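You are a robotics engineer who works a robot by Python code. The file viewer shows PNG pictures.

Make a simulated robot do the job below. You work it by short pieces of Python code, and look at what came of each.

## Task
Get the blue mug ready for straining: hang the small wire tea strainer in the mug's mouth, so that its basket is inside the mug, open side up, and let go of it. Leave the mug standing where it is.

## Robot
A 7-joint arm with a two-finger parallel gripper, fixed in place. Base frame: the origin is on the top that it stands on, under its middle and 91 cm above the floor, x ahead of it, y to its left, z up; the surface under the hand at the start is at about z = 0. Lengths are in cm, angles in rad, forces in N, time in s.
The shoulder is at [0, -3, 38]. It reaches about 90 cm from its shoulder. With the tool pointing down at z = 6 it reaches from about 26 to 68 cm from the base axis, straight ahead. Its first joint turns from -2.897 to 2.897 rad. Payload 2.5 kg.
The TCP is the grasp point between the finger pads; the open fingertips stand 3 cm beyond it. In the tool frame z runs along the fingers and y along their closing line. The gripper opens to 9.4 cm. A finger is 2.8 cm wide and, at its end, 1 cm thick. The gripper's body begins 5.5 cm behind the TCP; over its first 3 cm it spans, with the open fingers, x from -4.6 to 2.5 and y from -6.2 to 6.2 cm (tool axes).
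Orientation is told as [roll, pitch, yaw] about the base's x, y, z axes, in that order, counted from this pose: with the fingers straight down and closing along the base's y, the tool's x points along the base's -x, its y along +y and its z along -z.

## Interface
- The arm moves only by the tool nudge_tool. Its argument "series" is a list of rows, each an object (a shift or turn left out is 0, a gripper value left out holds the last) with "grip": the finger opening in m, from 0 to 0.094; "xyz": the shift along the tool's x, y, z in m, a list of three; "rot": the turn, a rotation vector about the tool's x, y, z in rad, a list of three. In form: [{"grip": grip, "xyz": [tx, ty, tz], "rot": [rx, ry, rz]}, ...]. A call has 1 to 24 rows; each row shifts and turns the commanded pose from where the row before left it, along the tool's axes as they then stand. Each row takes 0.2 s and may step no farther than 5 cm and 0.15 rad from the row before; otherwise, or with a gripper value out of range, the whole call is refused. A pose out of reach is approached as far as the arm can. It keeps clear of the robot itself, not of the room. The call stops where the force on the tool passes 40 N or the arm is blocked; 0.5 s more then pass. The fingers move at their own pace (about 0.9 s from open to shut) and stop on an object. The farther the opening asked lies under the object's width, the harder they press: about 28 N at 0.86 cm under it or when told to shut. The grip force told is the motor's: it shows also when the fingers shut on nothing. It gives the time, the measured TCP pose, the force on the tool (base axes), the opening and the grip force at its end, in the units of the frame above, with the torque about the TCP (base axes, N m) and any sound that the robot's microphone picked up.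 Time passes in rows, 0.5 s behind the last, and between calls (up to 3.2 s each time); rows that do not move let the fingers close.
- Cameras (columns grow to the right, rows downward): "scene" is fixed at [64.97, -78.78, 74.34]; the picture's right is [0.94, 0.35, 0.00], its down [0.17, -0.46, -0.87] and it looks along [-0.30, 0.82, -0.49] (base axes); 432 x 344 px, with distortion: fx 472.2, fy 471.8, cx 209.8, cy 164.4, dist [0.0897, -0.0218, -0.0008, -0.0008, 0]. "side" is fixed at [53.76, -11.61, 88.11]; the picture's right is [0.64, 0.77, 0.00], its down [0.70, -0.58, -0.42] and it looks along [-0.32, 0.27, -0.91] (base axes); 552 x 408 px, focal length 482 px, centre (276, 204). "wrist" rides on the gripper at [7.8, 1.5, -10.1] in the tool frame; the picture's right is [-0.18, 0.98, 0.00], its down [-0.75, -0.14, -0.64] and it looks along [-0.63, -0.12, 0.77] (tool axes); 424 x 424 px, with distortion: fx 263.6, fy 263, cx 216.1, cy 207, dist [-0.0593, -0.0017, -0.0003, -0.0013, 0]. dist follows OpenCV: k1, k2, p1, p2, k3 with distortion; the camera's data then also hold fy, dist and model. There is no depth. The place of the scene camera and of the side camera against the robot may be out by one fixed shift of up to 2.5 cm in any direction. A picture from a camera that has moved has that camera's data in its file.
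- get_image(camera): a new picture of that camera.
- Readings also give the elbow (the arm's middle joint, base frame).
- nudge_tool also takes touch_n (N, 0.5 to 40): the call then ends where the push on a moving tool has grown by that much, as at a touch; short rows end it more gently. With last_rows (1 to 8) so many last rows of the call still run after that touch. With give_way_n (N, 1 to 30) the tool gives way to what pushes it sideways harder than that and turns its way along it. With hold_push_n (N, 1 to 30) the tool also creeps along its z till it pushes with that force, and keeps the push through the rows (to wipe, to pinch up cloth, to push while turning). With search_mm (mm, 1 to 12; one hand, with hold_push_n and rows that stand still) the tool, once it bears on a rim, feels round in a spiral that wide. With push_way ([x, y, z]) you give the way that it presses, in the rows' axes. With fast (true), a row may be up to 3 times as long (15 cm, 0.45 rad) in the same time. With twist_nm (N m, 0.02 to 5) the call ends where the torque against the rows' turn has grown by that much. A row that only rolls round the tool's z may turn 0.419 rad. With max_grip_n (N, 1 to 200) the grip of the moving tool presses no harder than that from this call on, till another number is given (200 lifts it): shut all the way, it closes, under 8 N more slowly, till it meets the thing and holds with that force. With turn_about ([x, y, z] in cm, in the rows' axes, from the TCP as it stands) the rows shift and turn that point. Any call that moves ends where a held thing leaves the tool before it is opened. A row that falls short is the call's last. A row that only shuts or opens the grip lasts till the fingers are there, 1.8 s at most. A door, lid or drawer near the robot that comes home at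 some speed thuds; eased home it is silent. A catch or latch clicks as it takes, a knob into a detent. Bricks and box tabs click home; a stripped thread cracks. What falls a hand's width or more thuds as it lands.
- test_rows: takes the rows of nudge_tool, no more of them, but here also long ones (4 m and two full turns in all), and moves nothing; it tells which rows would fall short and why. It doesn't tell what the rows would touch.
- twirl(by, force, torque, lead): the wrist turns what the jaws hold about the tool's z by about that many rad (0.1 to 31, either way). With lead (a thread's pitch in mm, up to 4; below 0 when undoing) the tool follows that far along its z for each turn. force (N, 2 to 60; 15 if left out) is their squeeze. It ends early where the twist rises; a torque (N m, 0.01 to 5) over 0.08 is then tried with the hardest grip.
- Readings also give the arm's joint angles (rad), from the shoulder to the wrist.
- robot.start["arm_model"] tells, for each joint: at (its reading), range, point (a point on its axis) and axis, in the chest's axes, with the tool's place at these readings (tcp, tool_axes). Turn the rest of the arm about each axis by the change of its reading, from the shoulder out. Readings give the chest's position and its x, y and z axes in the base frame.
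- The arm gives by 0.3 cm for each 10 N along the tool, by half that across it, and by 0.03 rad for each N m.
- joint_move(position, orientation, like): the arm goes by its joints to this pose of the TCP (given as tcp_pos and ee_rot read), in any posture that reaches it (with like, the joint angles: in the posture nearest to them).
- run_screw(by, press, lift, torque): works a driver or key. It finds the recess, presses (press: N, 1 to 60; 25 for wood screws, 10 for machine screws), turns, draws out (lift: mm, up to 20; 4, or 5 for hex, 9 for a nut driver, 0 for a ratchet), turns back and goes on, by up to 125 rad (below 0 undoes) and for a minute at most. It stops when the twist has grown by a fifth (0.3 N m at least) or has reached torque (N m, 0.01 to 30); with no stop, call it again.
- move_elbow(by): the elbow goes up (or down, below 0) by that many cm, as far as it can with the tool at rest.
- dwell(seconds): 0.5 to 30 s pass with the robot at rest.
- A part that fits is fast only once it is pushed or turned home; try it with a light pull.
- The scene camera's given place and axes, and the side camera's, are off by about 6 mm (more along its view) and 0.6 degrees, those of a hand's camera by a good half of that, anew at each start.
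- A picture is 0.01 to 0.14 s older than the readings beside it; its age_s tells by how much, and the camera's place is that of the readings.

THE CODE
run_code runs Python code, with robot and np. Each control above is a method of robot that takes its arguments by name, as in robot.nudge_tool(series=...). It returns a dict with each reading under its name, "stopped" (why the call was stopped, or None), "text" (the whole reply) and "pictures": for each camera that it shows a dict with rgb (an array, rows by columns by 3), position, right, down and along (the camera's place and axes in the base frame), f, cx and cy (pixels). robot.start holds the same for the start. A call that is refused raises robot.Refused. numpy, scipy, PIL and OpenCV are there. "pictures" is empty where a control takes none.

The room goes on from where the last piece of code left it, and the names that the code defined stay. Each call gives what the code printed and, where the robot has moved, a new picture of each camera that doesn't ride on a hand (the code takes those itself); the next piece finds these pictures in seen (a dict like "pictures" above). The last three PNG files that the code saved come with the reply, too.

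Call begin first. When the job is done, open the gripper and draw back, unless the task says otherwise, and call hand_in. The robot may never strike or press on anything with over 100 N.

Request:
begin()

```text
The code runs in /workdir/runs/start0.
t: 0.0
tcp_pos: [28.74, 28.09, 42.39]
ee_rot: [0.0, -0.001, 0.0]
contact_force: [0.0, 0.1, 0.0]
ft_torque: [0.04, 0.01, -0.05]
gripper_width: 9.39
grasp_force: 0.0
joint angles: [-0.826, 0.211, -0.002, 1.787, 0.0, 1.143, 0.824]
elbow: [7.62, 5.65, 72.83]
chest position: [0.06, 0.06, 38.0]
chest axes: [[1.0, 0.0, 0.0], [0.0, 1.0, 0.0], [0.0, 0.0, 1.0]]
at 0 s; pictures: scene, side
```

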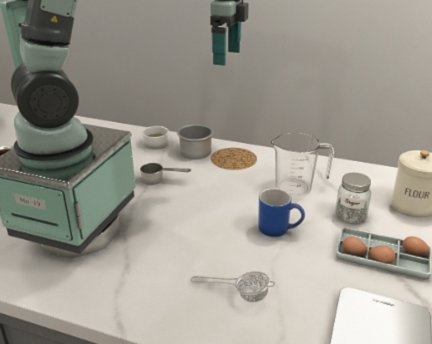

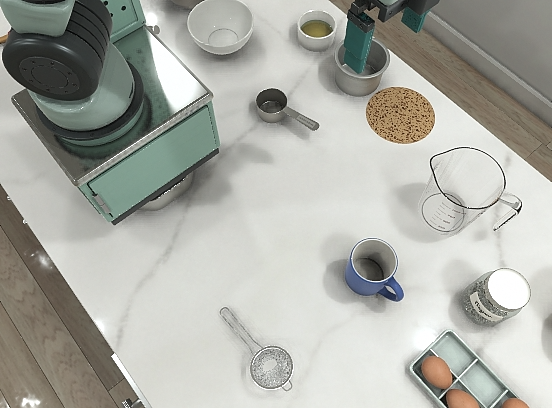

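```python
from PIL import Image
import cv2
print({k:(v if k!='pictures' else None) for k,v in robot.start.items()})
for k,p in robot.start['pictures'].items():
    print(k,{a:b for a,b in p.items() if a!='rgb'})
def save(p,name,crop=None,s=3):
    im=Image.fromarray(p['rgb'] if isinstance(p,dict) else p)
    if crop: im=im.crop(crop)
    im=im.resize((int(im.width*s),int(im.height*s)),Image.LANCZOS); im.save(name)
save(robot.start['pictures']['scene'],'a.png',(170,160,330,320),6)
save(robot.start['pictures']['side'],'b.png',(200,220,420,408),5)
r=robot.get_image(camera='wrist'); print(r.keys()); print({a:b for a,b in r['pictures']['wrist'].items() if a!='rgb'})
save(r['pictures']['wrist'],'c.png',None,2)
```

```text
{'stopped': None, 'text': 't: 0.0\ntcp_pos: [28.74, 28.09, 42.39]\nee_rot: [0.0, -0.001, 0.0]\ncontact_force: [0.0, 0.1, 0.0]\nft_torque: [0.04, 0.01, -0.05]\ngripper_width: 9.39\ngrasp_force: 0.0\njoint angles: [-0.826, 0.211, -0.002, 1.787, 0.0, 1.143, 0.824]\nelbow: [7.62, 5.65, 72.83]\nchest position: [0.06, 0.06, 38.0]\nchest axes: [[1.0, 0.0, 0.0], [0.0, 1.0, 0.0], [0.0, 0.0, 1.0]]', 't': 0.0, 'tcp_pos': [28.74, 28.09, 42.39], 'ee_rot': [0.0, -0.001, 0.0], 'contact_force': [0.0, 0.1, 0.0], 'ft_torque': [0.04, 0.01, -0.05], 'gripper_width': 9.39, 'grasp_force': 0.0, 'joint angles': [-0.826, 0.211, -0.002, 1.787, 0.0, 1.143, 0.824], 'elbow': [7.62, 5.65, 72.83], 'chest position': [0.06, 0.06, 38.0], 'chest axes': [[1.0, 0.0, 0.0], [0.0, 1.0, 0.0], [0.0, 0.0, 1.0]], 'pictures': None, 'arm_model': {'at': [-0.82537, 0.21153, -0.00192, 1.78669, 0.00035, 1.14354, 0.82327], 'range': [[-2.86234, 2.86234], [-1.46608, 2.05949], [-2.56563, 2.56563], [0.03491, 2.56563], [-2.86234, 2.86234], [-2.00713, 2.00713], [-3.00197, 3.00197]], 'point': [[0.0, -3.0, -11.0], [0.0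, -3.0, 0.0], [1.56, -1.31, 10.73], [7.68, 5.31, 34.97], [15.15, 13.38, 34.06], [28.8, 28.09, 24.92], [28.8, 28.09, 17.92]], 'axis': [[0.0, 0.0, -1.0], [-0.7348, 0.6783, 0.0], [0.1424, 0.1543, 0.9777], [-0.7335, 0.6797, -0.0004], [0.6187, 0.6674, -0.4145], [-0.7334, 0.6798, 0.0], [0.0, -0.0001, -1.0]], 'slides': [False, False, False, False, False, False, False], 'tcp': [28.8, 28.09, 4.42], 'tool_axes': [[-1.0, 0.0, 0.0], [0.0, 1.0, -0.0001], [0.0, -0.0001, -1.0]]}}
scene {'position': array([ 64.97, -78.78,  74.34]), 'right': array([0.9374, 0.3482, 0.    ]), 'down': array([ 0.1699, -0.4575, -0.8728]), 'along': array([-0.3039,  0.8182, -0.488 ]), 'f': 472.2, 'cx': 209.8, 'cy': 164.4, 'fy': 471.8, 'dist': array([ 0.0897, -0.0218, -0.0008, -0.0008,  0.    ]), 'model': 'radial', 'age_s': 0.088}
wrist {'position': array([21.03, 29.62, 52.47]), 'right': array([1.839e-01, 9.829e-01, 9.000e-04]), 'down': array([ 0.7538, -0.1416,  0.6416]), 'along': array([ 0.6308, -0.1173, -0.767 ]), 'f': 263.6, 'cx': 216.1, 'cy': 207.0, 'fy': 263.0, 'dist': array([-0.0593, -0.0017, -0.0003, -0.0013,  0.    ]), 'model': 'radial', 'age_s': 0.074}
side {'position': array([ 53.76, -11.61,  88.11]), 'right': array([0.6433, 0.7656, 0.    ]), 'down': array([ 0.6952, -0.5841, -0.4191]), 'along': array([-0.3209,  0.2696, -0.908 ]), 'f': 481.8, 'cx': 276.0, 'cy': 204.0, 'age_s': 0.066}
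dict_keys(['stopped', 'text', 'taken', 'pictures'])
{'position': array([21.03, 29.62, 52.47]), 'right': array([1.839e-01, 9.829e-01, 9.000e-04]), 'down': array([ 0.7538, -0.1416,  0.6416]), 'along': array([ 0.6308, -0.1173, -0.767 ]), 'f': 263.6, 'cx': 216.1, 'cy': 207.0, 'fy': 263.0, 'dist': array([-0.0593, -0.0017, -0.0003, -0.0013,  0.    ]), 'model': 'radial', 'age_s': 0.074}
at 0 s; pictures: a.png, b.png, c.png
```

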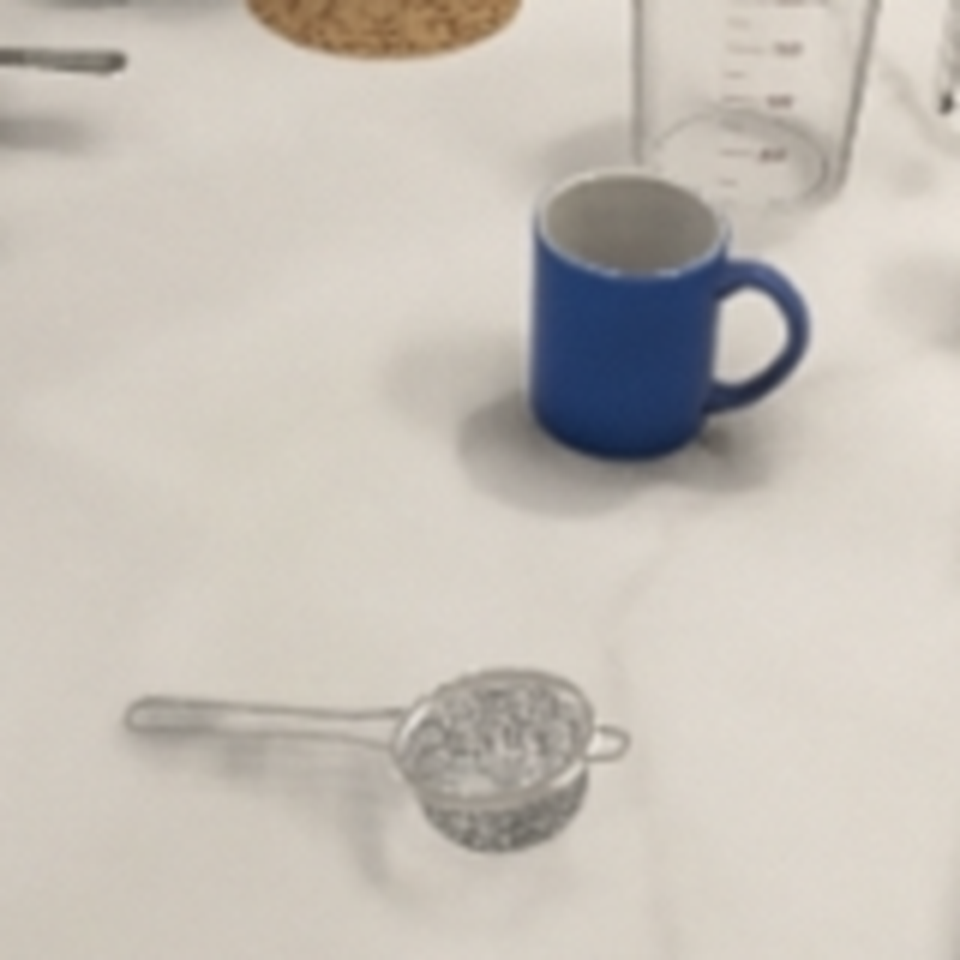

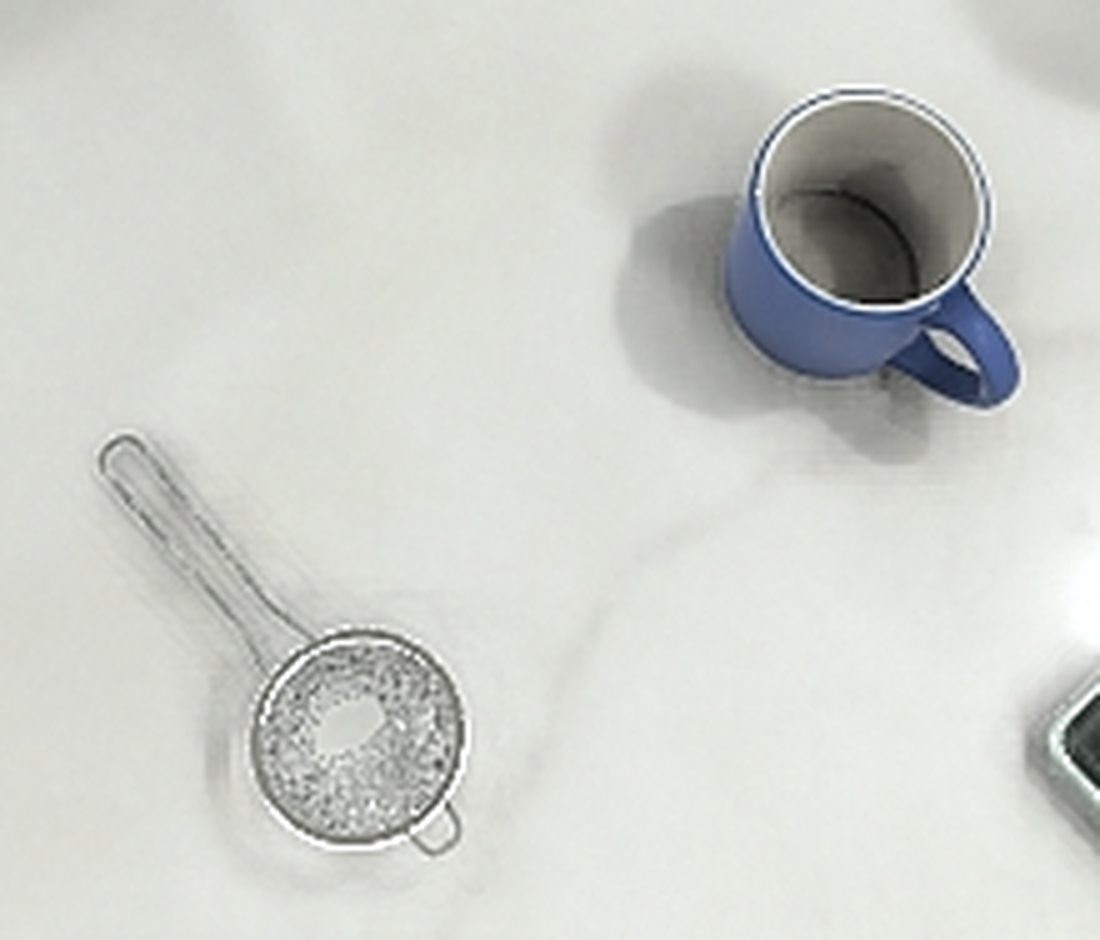

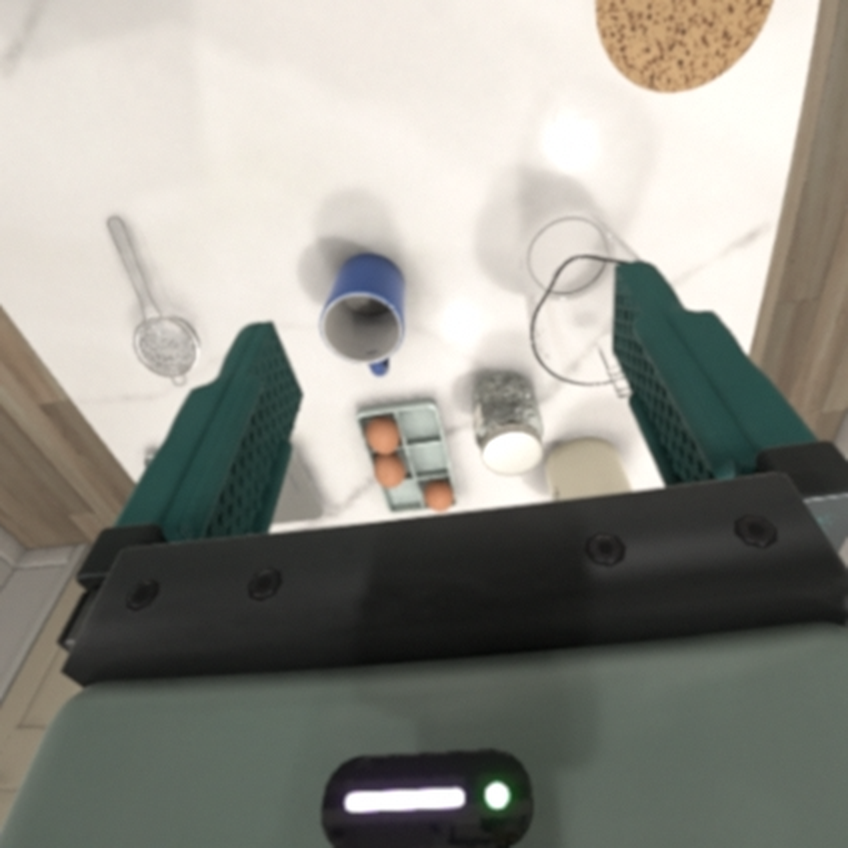

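```python
from scipy.spatial.transform import Rotation as Rot
from scipy.optimize import least_squares
def KD(p):
    K=np.array([[p['f'],0,p['cx']],[0,p.get('fy',p['f']),p['cy']],[0,0,1.]])
    return K,np.array(p.get('dist',np.zeros(5)),float)
def camR(p):
    M=np.array([p['right'],p['down'],p['along']],float)
    U,S,V=np.linalg.svd(M); return U@V
def ray(p,uv):
    K,D=KD(p)
    n=cv2.undistortPoints(np.array([[uv]],float),K,D)[0,0]
    d=camR(p).T@np.array([n[0],n[1],1]); return np.array(p['position'],float),d/np.linalg.norm(d)
def onz(p,uv,z):
    o,d=ray(p,uv); return o+d*(z-o[2])/d[2]
def proj(p,X):
    X=np.atleast_2d(np.array(X,float)); K,D=KD(p)
    Xc=(X-np.array(p['position']))@camR(p).T
    return cv2.projectPoints(Xc,np.zeros(3),np.zeros(3),K,D)[0][:,0]
def tri(obs):
    A=np.zeros((3,3));b=np.zeros(3);rs=[]
    for p,uv in obs:
        o,d=ray(p,uv);M=np.eye(3)-np.outer(d,d);A+=M;b+=M@o;rs.append((o,M))
    X=np.linalg.solve(A,b); return X.round(2),[round(float(np.linalg.norm(M@(X-o))),2) for o,M in rs]
P0=robot.start['pictures']; sc,sd,w0=P0['scene'],P0['side'],r['pictures']['wrist']
def A(x,y): return (170+x/6-.5,160+y/6-.5)
def B(x,y): return (200+x/5-.5,220+y/5-.5)
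def C(x,y): return (x/2-.5,y/2-.5)
for n,a,b,c in [('mug',(632,222),(872,200),(363,327)),('basket',(495,738),(360,738),(167,346)),('hend',(128,717),(112,440),(113,216)),('hook',(628,741),(448,850),(181,384))]:
    print(n,tri([(sc,A(*a)),(sd,B(*b))]),tri([(sc,A(*a)),(sd,B(*b)),(w0,C(*c))]),tri([(sd,B(*b)),(w0,C(*c))]))
```

```text
mug (array([45.55, 17.18, 11.41]), [0.62, 0.62]) (array([45.05, 18.42,  9.81]), [1.05, 0.76, 0.57]) (array([44.79, 18.25,  8.82]), [0.24, 0.24])
basket (array([46.96, -6.4 ,  4.87]), [0.46, 0.46]) (array([46.61, -5.61,  3.32]), [0.79, 0.81, 0.52]) (array([46.52, -6.11,  2.15]), [0.32, 0.32])
hend (array([33.13, -6.47,  1.49]), [0.52, 0.52]) (array([32.64, -5.73,  0.09]), [0.71, 0.84, 0.44]) (array([32.35, -6.21, -0.99]), [0.4, 0.4])
hook (array([51.53, -6.52,  6.35]), [0.5, 0.5]) (array([51.18, -5.68,  4.63]), [0.94, 0.84, 0.64]) (array([51.13, -6.24,  3.31]), [0.27, 0.27])
at 0 s; pictures: none, as the robot has not moved
```

```python
R0=np.diag([-1.,1,-1])
def Rof(rpy): return Rot.from_euler('xyz',rpy).as_matrix()@R0
state={'p':np.array(robot.start['tcp_pos'],float),'R':Rof(robot.start['ee_rot'])}
def upd(r):
    state['mp']=np.array(r['tcp_pos'],float); state['mR']=Rof(r['ee_rot']); state['last']=r
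def brief(r):
    print({k:r.get(k) for k in ['t','tcp_pos','ee_rot','contact_force','ft_torque','gripper_width','grasp_force','stopped']})
def rows_to(p0,Ra,p1,Rb,step=3.0,rstep=0.1,grip=None):
    rv=Rot.from_matrix(Ra.T@Rb).as_rotvec()
    n=int(max(1,np.ceil(np.linalg.norm(p1-p0)/step),np.ceil(np.linalg.norm(rv)/rstep)))
    rows=[];Rc=Ra.copy()
    for i in range(n):
        row={'xyz':(Rc.T@(p1-p0)/n/100).tolist(),'rot':(rv/n).tolist()}
        if grip is not None: row['grip']=grip
        rows.append(row); Rc=Rc@Rot.from_rotvec(rv/n).as_matrix()
    return rows
def go(p,rpy=None,step=3.0,rstep=0.1,grip=None,frm='meas',**kw):
    p=np.array(p,float)
    p0,Ra=(state.get('mp',state['p']),state.get('mR',state['R'])) if frm=='meas' else (state['p'],state['R'])
    Rb=state['R'] if rpy is None else Rof(rpy)
    rows=rows_to(p0,Ra,p,Rb,step,rstep,grip)
    for i in range(0,len(rows),24):
        r=robot.nudge_tool(series=rows[i:i+24],**kw); upd(r)
        if r['stopped']: break
    state['p']=p;state['R']=Rb
    brief(r); return r
def wrist():
    return robot.get_image(camera='wrist')['pictures']['wrist']
r=go([36,-6,22],[0,0,0]); print(r['text']); print(r['pictures'].keys())
w1=wrist(); save(w1,'a.png',None,2.5)
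```

```text
{'t': 3.3, 'tcp_pos': [36.23, -6.18, 21.94], 'ee_rot': [0.002, -0.001, 0.0], 'contact_force': [0.5, 0.1, 0.4], 'ft_torque': [0.0, 0.01, 0.02], 'gripper_width': 9.39, 'grasp_force': 0.1, 'stopped': None}
t: 3.3
tcp_pos: [36.23, -6.18, 21.94]
ee_rot: [0.002, -0.001, 0.0]
contact_force: [0.5, 0.1, 0.4]
ft_torque: [0.0, 0.01, 0.02]
gripper_width: 9.39
grasp_force: 0.1
joint angles: [-0.059, 0.428, -0.169, 2.251, 0.157, 0.473, -0.237]
elbow: [18.59, -2.56, 69.61]
joints allow a turn about the tool's z of: [4.189, -4.014]
chest position: [0.06, 0.06, 38.0]
chest axes: [[1.0, 0.0, 0.0], [0.0, 1.0, 0.0], [0.0, 0.0, 1.0]]
dict_keys([])
at 3 s; pictures: scene, side, a.png
```

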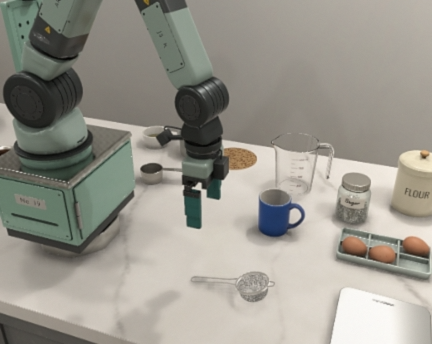

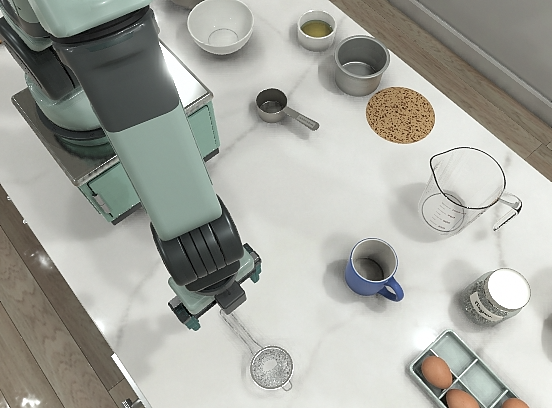

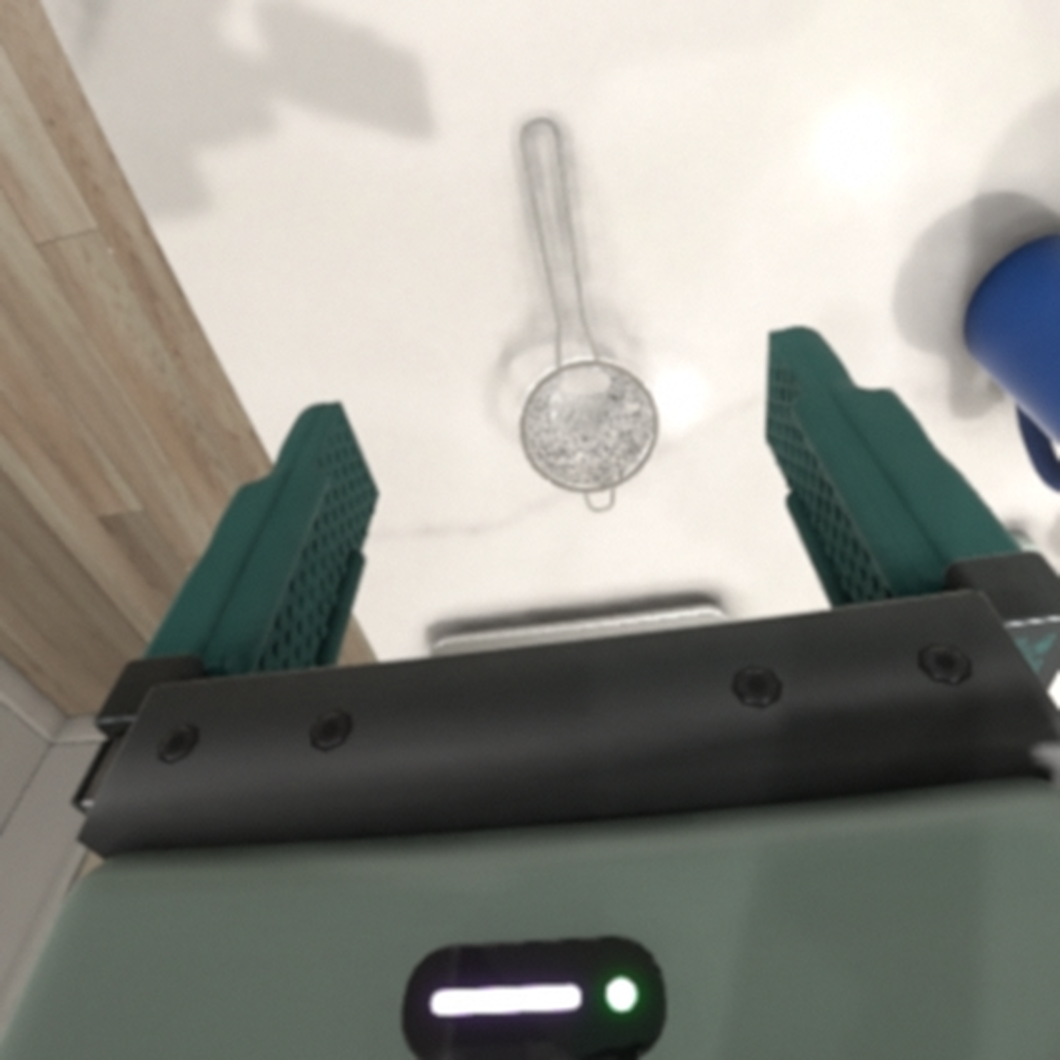

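```python
go([38,-6,11],[0,0,0]); w2=wrist(); save(w2,'a.png',(100,0,340,280),4)
go([38,-13,13],[-0.0,0,0.5]); w3=wrist(); save(w3,'b.png',None,2.5)
go([39,1,13],[0.0,0,-0.5]); w4=wrist(); save(w4,'c.png',None,2.5)
```

```text
{'t': 4.6, 'tcp_pos': [37.95, -6.15, 11.04], 'ee_rot': [0.0, -0.001, 0.0], 'contact_force': [0.0, -0.2, 0.0], 'ft_torque': [0.0, 0.05, 0.04], 'gripper_width': 9.39, 'grasp_force': 0.0, 'stopped': None}
{'t': 6.2, 'tcp_pos': [37.94, -12.7, 13.09], 'ee_rot': [0.002, -0.001, 0.502], 'contact_force': [-0.5, 0.2, 0.2], 'ft_torque': [-0.01, -0.02, 0.04], 'gripper_width': 9.39, 'grasp_force': 0.1, 'stopped': None}
{'t': 8.9, 'tcp_pos': [38.87, 0.87, 12.81], 'ee_rot': [-0.006, 0.002, -0.508], 'contact_force': [0.1, -0.3, -0.7], 'ft_torque': [-0.02, 0.02, -0.03], 'gripper_width': 9.39, 'grasp_force': 0.2, 'stopped': None}
at 9 s; pictures: scene, side, a.png, b.png, c.png
```

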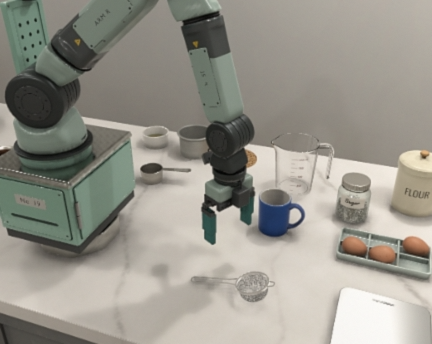

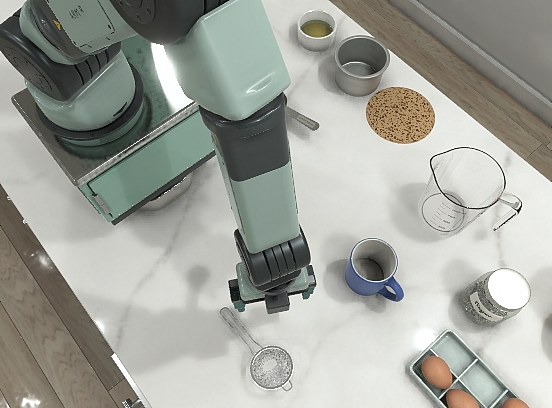

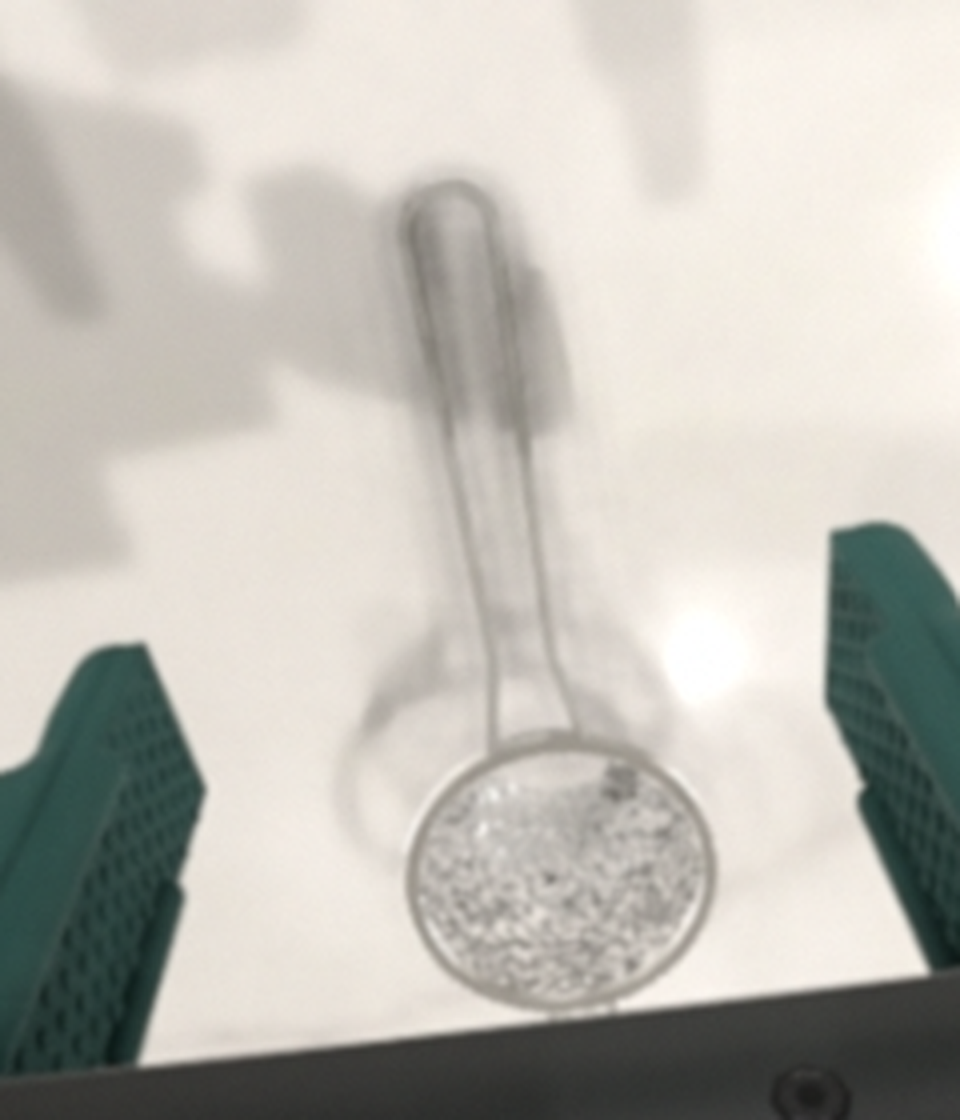

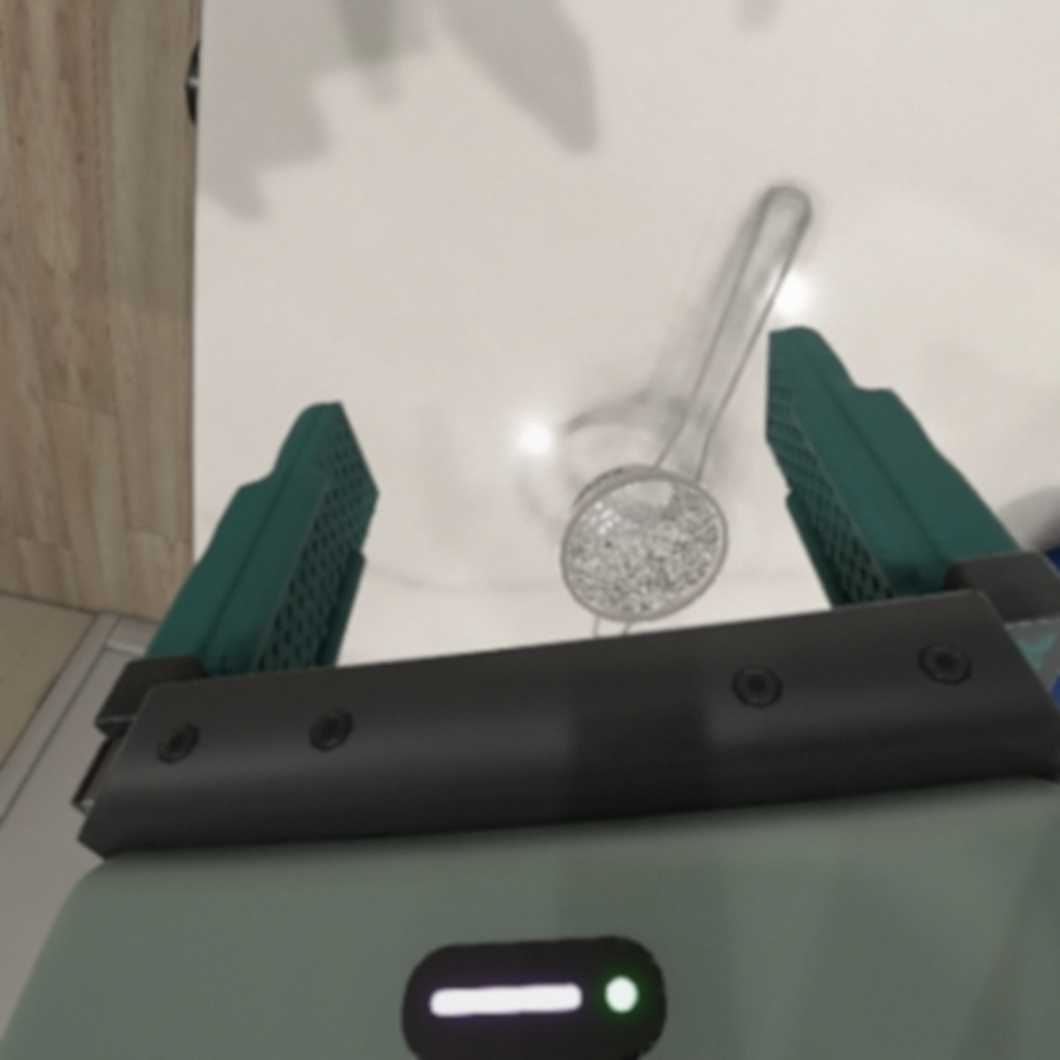

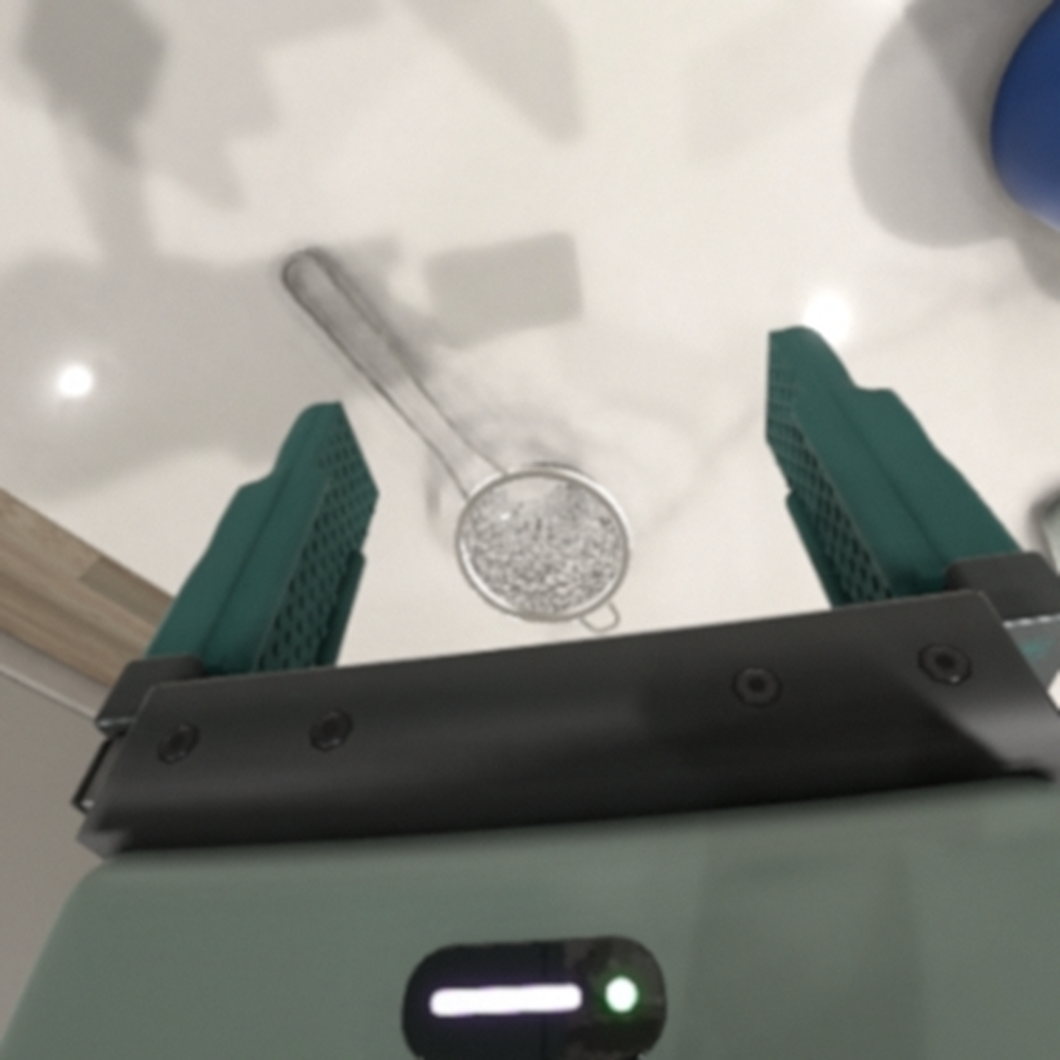

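```python
def S(x,y,s=2.5,o=(0,0)): return (o[0]+x/s-.5,o[1]+y/s-.5)
def S2(x,y): return S(x,y,4,(100,0))
print('end',tri([(w1,S(540,119)),(w2,S2(450,185)),(w3,S(794,186)),(w4,S(293,256))]))
print('jL',tri([(w1,S(560,366)),(w2,S2(493,750)),(w3,S(659,467)),(w4,S(468,497))]))
print('jR',tri([(w1,S(597,361)),(w2,S2(577,738)),(w3,S(698,482)),(w4,S(505,473))]))
print('neckL',tri([(w1,S(559,323)),(w2,S2(493,660)),(w3,S(684,426)),(w4,S(447,461))]))
print('neckR',tri([(w1,S(584,320)),(w2,S2(553,657)),(w3,S(710,436)),(w4,S(470,446))]))
print('hook',tri([(w1,S(601,510)),(w4,S(609,629))]))
go([37,8,22],[0,0,0.4]); m1=wrist(); save(m1,'a.png',None,2.5)
go([40,18,20],[0,0,0.0]); m2=wrist(); save(m2,'b.png',None,2.5)
go([41,25,23],[0,0,-0.5]); m3=wrist(); save(m3,'c.png',None,2.5)
```

```text
end (array([32.88, -5.5 , -0.5 ]), [0.08, 0.17, 0.14, 0.08])
jL (array([43.08, -6.41,  2.56]), [0.14, 0.05, 0.17, 0.05])
jR (array([43.24, -4.6 ,  2.42]), [0.12, 0.02, 0.09, 0.04])
neckL (array([41.33, -6.1 ,  2.  ]), [0.17, 0.06, 0.12, 0.26])
neckR (array([41.42, -4.91,  2.01]), [0.17, 0.08, 0.11, 0.23])
hook (array([51.22, -5.64,  4.27]), [0.03, 0.03])
{'t': 11.3, 'tcp_pos': [37.02, 8.13, 22.11], 'ee_rot': [-0.004, -0.008, 0.402], 'contact_force': [0.5, 0.6, 0.5], 'ft_torque': [0.02, 0.0, -0.01], 'gripper_width': 9.39, 'grasp_force': 0.1, 'stopped': None}
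{'t': 12.8, 'tcp_pos': [39.77, 17.84, 19.88], 'ee_rot': [0.0, 0.003, 0.005], 'contact_force': [-0.8, -0.4, -0.2], 'ft_torque': [-0.02, 0.01, 0.01], 'gripper_width': 9.39, 'grasp_force': 0.1, 'stopped': None}
{'t': 14.3, 'tcp_pos': [41.21, 25.13, 22.96], 'ee_rot': [-0.006, 0.004, -0.499], 'contact_force': [-0.1, 0.9, -0.1], 'ft_torque': [-0.01, 0.0, -0.01], 'gripper_width': 9.39, 'grasp_force': 0.0, 'stopped': None}
at 14 s; pictures: scene, side, a.png, b.png, c.png
```

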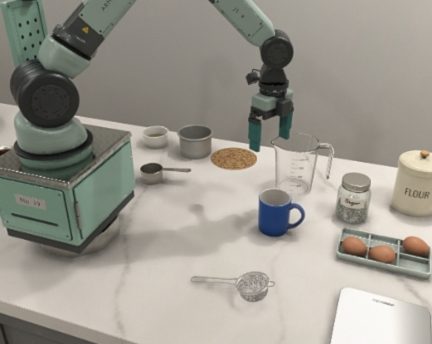

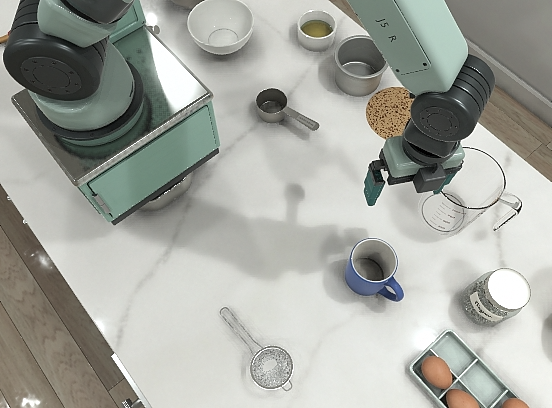

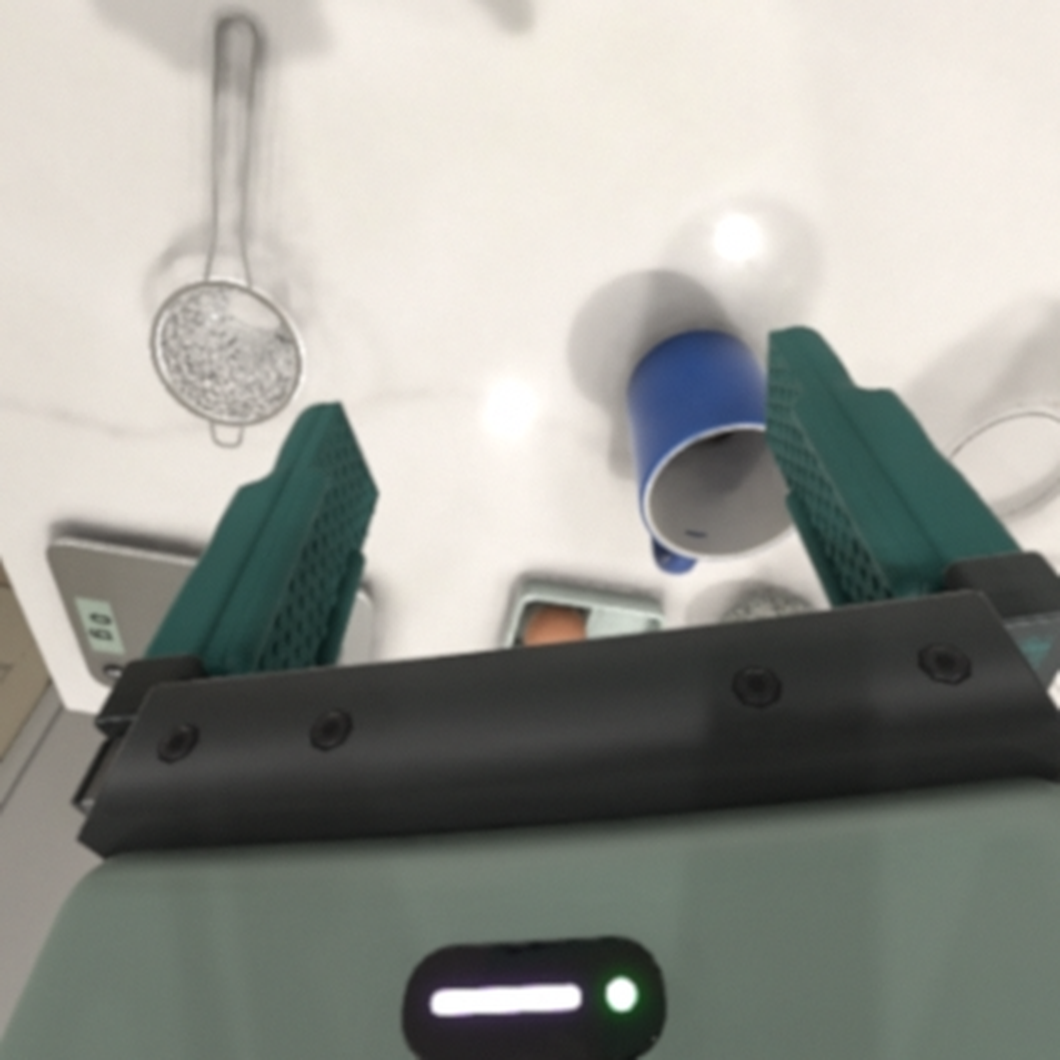

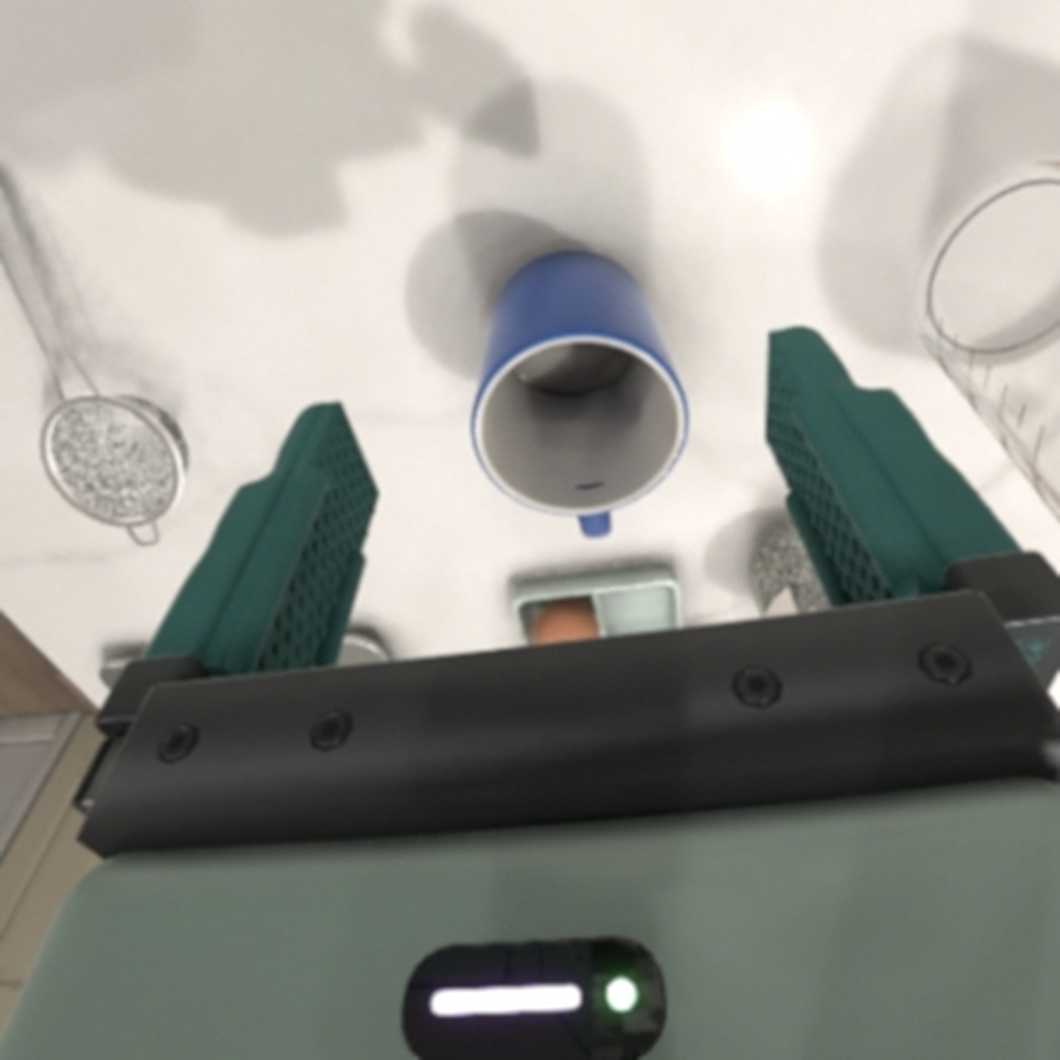

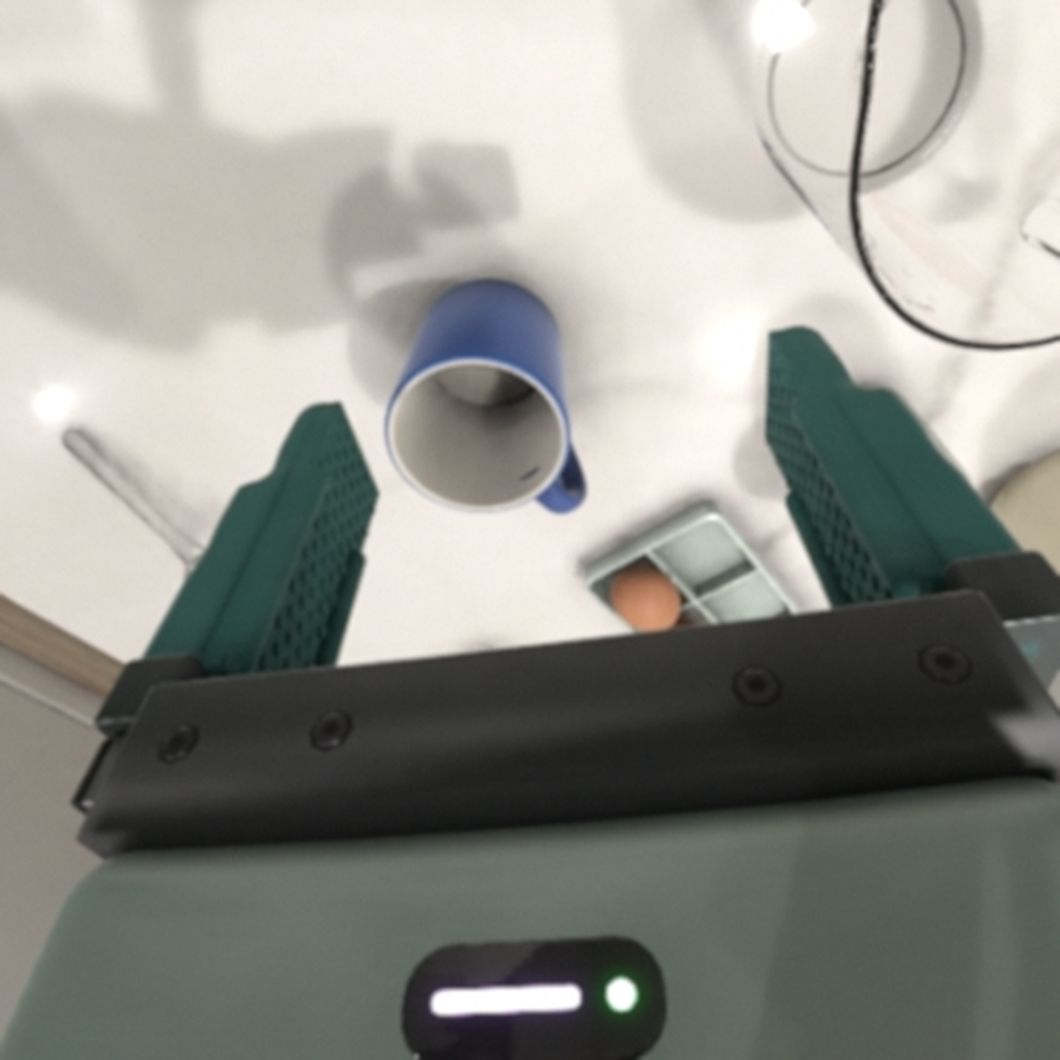

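```python
from scipy.ndimage import map_coordinates, gaussian_filter
def circ(c,rad,n=(0,0,1),N=72):
    n=np.array(n,float);n/=np.linalg.norm(n);u=np.cross([0,1,0],n);u/=np.linalg.norm(u);v=np.cross(n,u)
    t=np.linspace(0,2*np.pi,N,endpoint=False)
    return np.array(c)+rad*(np.outer(np.cos(t),u)+np.outer(np.sin(t),v))
def refine(p,pts,sign,w=2.5,ch=0):
    # ridge points near the ellipse through pts
    (cx,cy),(a,b),ang=cv2.fitEllipse(np.array(pts,np.float32)); g=gaussian_filter(p['rgb'][...,ch].astype(float),0.6)
    t=np.linspace(0,2*np.pi,48,endpoint=False);an=np.radians(ang);Rm=np.array([[np.cos(an),-np.sin(an)],[np.sin(an),np.cos(an)]])
    E=np.c_[a/2*np.cos(t),b/2*np.sin(t)]@Rm.T+[cx,cy];Nn=np.c_[np.cos(t)/a,np.sin(t)/b]@Rm.T;Nn/=np.linalg.norm(Nn,axis=1)[:,None]
    s=np.arange(-w,w+.01,.1);out=[]
    for e,n in zip(E,Nn):
        q=e+s[:,None]*n;v=sign*map_coordinates(g,[q[:,1],q[:,0]],order=3);i=v.argmax()
        if 0<i<len(s)-1: out.append(q[i])
    return np.array(out)
L=lambda f,l:[f(*x) for x in l]
ringpts={'w1':(w1,L(S,[(521,425),(589,361),(658,422),(590,491),(540,380),(638,380),(640,470),(540,472)])),
'w2':(w2,L(S2,[(411,880),(560,741),(712,872),(560,1006),(460,778),(660,778),(665,970),(450,970)])),
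'w3':(w3,L(S,[(562,555),(655,473),(726,532),(632,621),(595,493),(708,492),(700,592),(580,602)])),
'w4':(w4,L(S,[(458,542),(540,471),(629,550),(550,620),(485,485),(600,492),(607,600),(483,596)])),
'm1':(m1,L(S,[(153,342),(220,280),(303,362),(235,424),(172,294),(275,303),(284,408),(175,396)])),
'm2':(m2,L(S,[(44,445),(92,396),(183,478),(130,524),(57,408),(155,423),(168,512),(66,495)]))}
mugpts={'m1':(m1,L(S,[(646,505),(665,460),(710,434),(750,427),(660,540),(715,557),(765,548),(790,528)])),
'm2':(m2,L(S,[(478,425),(580,339),(684,420),(580,514),(510,362),(650,362),(655,485),(510,490)])),
'm3':(m3,L(S,[(391,430),(472,361),(567,438),(485,511),(415,378),(538,381),(543,490),(420,488)]))}
RP={k:(p,refine(p,q,-1,2)) for k,(p,q) in ringpts.items()}
MP={k:(p,refine(p,q,1,2)) for k,(p,q) in mugpts.items()}
MP['m1']=(m1,MP['m1'][1][MP['m1'][1][:,0]<302])
print({k:len(v[1]) for k,v in RP.items()},{k:len(v[1]) for k,v in MP.items()})
PTS={'end':[(w1,S(540,119)),(w2,S2(450,185)),(w3,S(794,186)),(w4,S(293,256)),(m1,S(239,17)),(m3,S(68,433))],
'jL':[(w1,S(560,366)),(w2,S2(493,750)),(w3,S(659,467)),(w4,S(468,497)),(m1,S(206,281))],
'jR':[(w1,S(597,361)),(w2,S2(577,738)),(w3,S(698,482)),(w4,S(505,473)),(m1,S(248,285))],
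'hook':[(w1,S(601,510)),(w4,S(609,629)),(m1,S(227,445)),(m2,S(148,543))],
'mark':[(m1,S(696,534)),(m2,S(590,486)),(m3,S(529,473))]}
def cor(p,d):
    q=dict(p);M=camR(p);q['position']=np.array(p['position'])+M.T@d[:3];M2=Rot.from_rotvec(d[3:6]).as_matrix()@M
    q['right'],q['down'],q['along']=M2;return q
def circ_res(p,pts,c,n,rad):
    K,D=KD(p);nn=cv2.undistortPoints(np.array(pts,float)[:,None],K,D)[:,0];d=np.c_[nn,np.ones(len(nn))]@camR(p);o=np.array(p['position'])
    t=((c-o)@n)/(d@n);X=o+d*t[:,None]
    return (np.linalg.norm(X-c,axis=1)-rad)/t*p['f']
names=list(PTS)
def res(x):
    d=x[:6];out=[d[:3]/0.35,d[3:]/0.006]
    c=x[6:9];n=np.array([x[9],x[10],1]);n/=np.linalg.norm(n)
    for k,(p,q) in RP.items(): out.append(circ_res(cor(p,d),q,c,n,x[11])*0.7)
    for k,(p,q) in MP.items(): out.append(circ_res(cor(p,d),q,x[12:15],np.array([0,0,1.]),x[15])*0.7)
    for i,nm in enumerate(names):
        X=x[16+3*i:19+3*i]
        for p,uv in PTS[nm]: out.append((proj(cor(p,d),X)[0]-uv)/0.8)
    return np.concatenate(out)
x0=np.r_[np.zeros(6),46.6,-5.5,3.4,-.25,0,3.4,45,18.4,9.3,3.9,np.concatenate([tri(PTS[n])[0] for n in names])]
f=least_squares(res,x0,loss='soft_l1');x=f.x;np.set_printoptions(precision=3,suppress=True)
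print(x[:6],'\nring',x[6:12],'\nmug',x[12:16]);[print(n,x[16+3*i:19+3*i]) for i,n in enumerate(names)];print(np.std(f.fun))
dcam=x[:6]
# fingertip check
st=m2; Rt=Rof([0,0.003,0.005]);pt=np.array([39.77,17.84,19.88])
for dd in (np.zeros(6),dcam):
    print((proj(cor(m2,dd),[pt+Rt@np.array(v) for v in [(1.4,-4.7,3),(-1.4,-4.7,3),(1.4,4.7,3),(-1.4,4.7,3)]])+.5)*2.5)
```

```text
{'w1': 48, 'w2': 47, 'w3': 47, 'w4': 45, 'm1': 33, 'm2': 32} {'m1': 23, 'm2': 35, 'm3': 35}
[-0.402 -0.092 -0.018 -0.001 -0.005  0.001] 
ring [46.448 -5.713  3.222 -0.242  0.04   3.382] 
mug [45.155 18.063  9.113  3.696]
end [32.75  -5.798 -0.62 ]
jL [43.004 -6.654  2.432]
jR [43.118 -4.839  2.299]
hook [51.13  -5.81   4.053]
mark [48.553 18.076  7.846]
0.46932082979560685
[[320.636 395.218]
 [364.139 492.778]
 [750.106 323.037]
 [748.681 435.441]]
[[334.972 399.458]
 [376.612 496.773]
 [765.263 328.983]
 [761.606 440.406]]
at 14 s; pictures: none, as the robot has not moved
```

```python
ringC=x[6:9].copy(); ringN=np.array([x[9],x[10],1]);ringN/=np.linalg.norm(ringN); ringR=x[11]; mugC=x[12:15].copy(); mugR=x[15]
def wristc(): return cor(wrist(),dcam)
pitch=-0.25
Rg=Rof([0,pitch,0]); G=np.array([39.03,-5.77,1.2]); Tg=G-1.9*Rg[:,2]; print(Tg,Rg[:,2])
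go([39,5,22],[0,0,0])
go(Tg-9*Rg[:,2],[0,pitch,0],grip=0.045)
go(Tg-4*Rg[:,2],[0,pitch,0],step=1.5)
w5=wristc()
def overlay(p,curves,name,crop=None,s=3):
    im=Image.fromarray(p['rgb']);o=(0,0)
    if crop: im=im.crop(crop);o=crop[:2]
    im=np.array(im.resize((int(im.width*s),int(im.height*s)),Image.LANCZOS))
    for X,col in curves:
        for q in proj(p,X): cv2.circle(im,(int(round((q[0]+.5-o[0])*s)),int(round((q[1]+.5-o[1])*s))),2,col,-1)
    Image.fromarray(im).save(name)
overlay(w5,[(circ(ringC,ringR,ringN),(255,0,0)),(x[16:28].reshape(4,3),(0,0,255)),([G],(0,200,0))],'a.png',(60,0,380,300),3.3)
```

```text
[38.56  -5.77   3.041] [ 0.247  0.    -0.969]
{'t': 16.2, 'tcp_pos': [38.83, 5.03, 21.75], 'ee_rot': [0.012, -0.007, -0.004], 'contact_force': [-0.4, -0.1, -0.3], 'ft_torque': [0.03, -0.02, 0.01], 'gripper_width': 9.39, 'grasp_force': 0.0, 'stopped': None}
{'t': 17.5, 'tcp_pos': [36.5, -6.01, 12.03], 'ee_rot': [-0.004, -0.249, 0.001], 'contact_force': [0.7, 0.6, -0.2], 'ft_torque': [0.02, -0.01, -0.04], 'gripper_width': 4.57, 'grasp_force': 0.0, 'stopped': None}
{'t': 18.7, 'tcp_pos': [37.43, -5.74, 7.0], 'ee_rot': [-0.004, -0.246, 0.002], 'contact_force': [0.7, 1.0, -0.2], 'ft_torque': [0.03, 0.0, 0.01], 'gripper_width': 4.57, 'grasp_force': 0.0, 'stopped': None}
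at 19 s; pictures: scene, side, a.png
```

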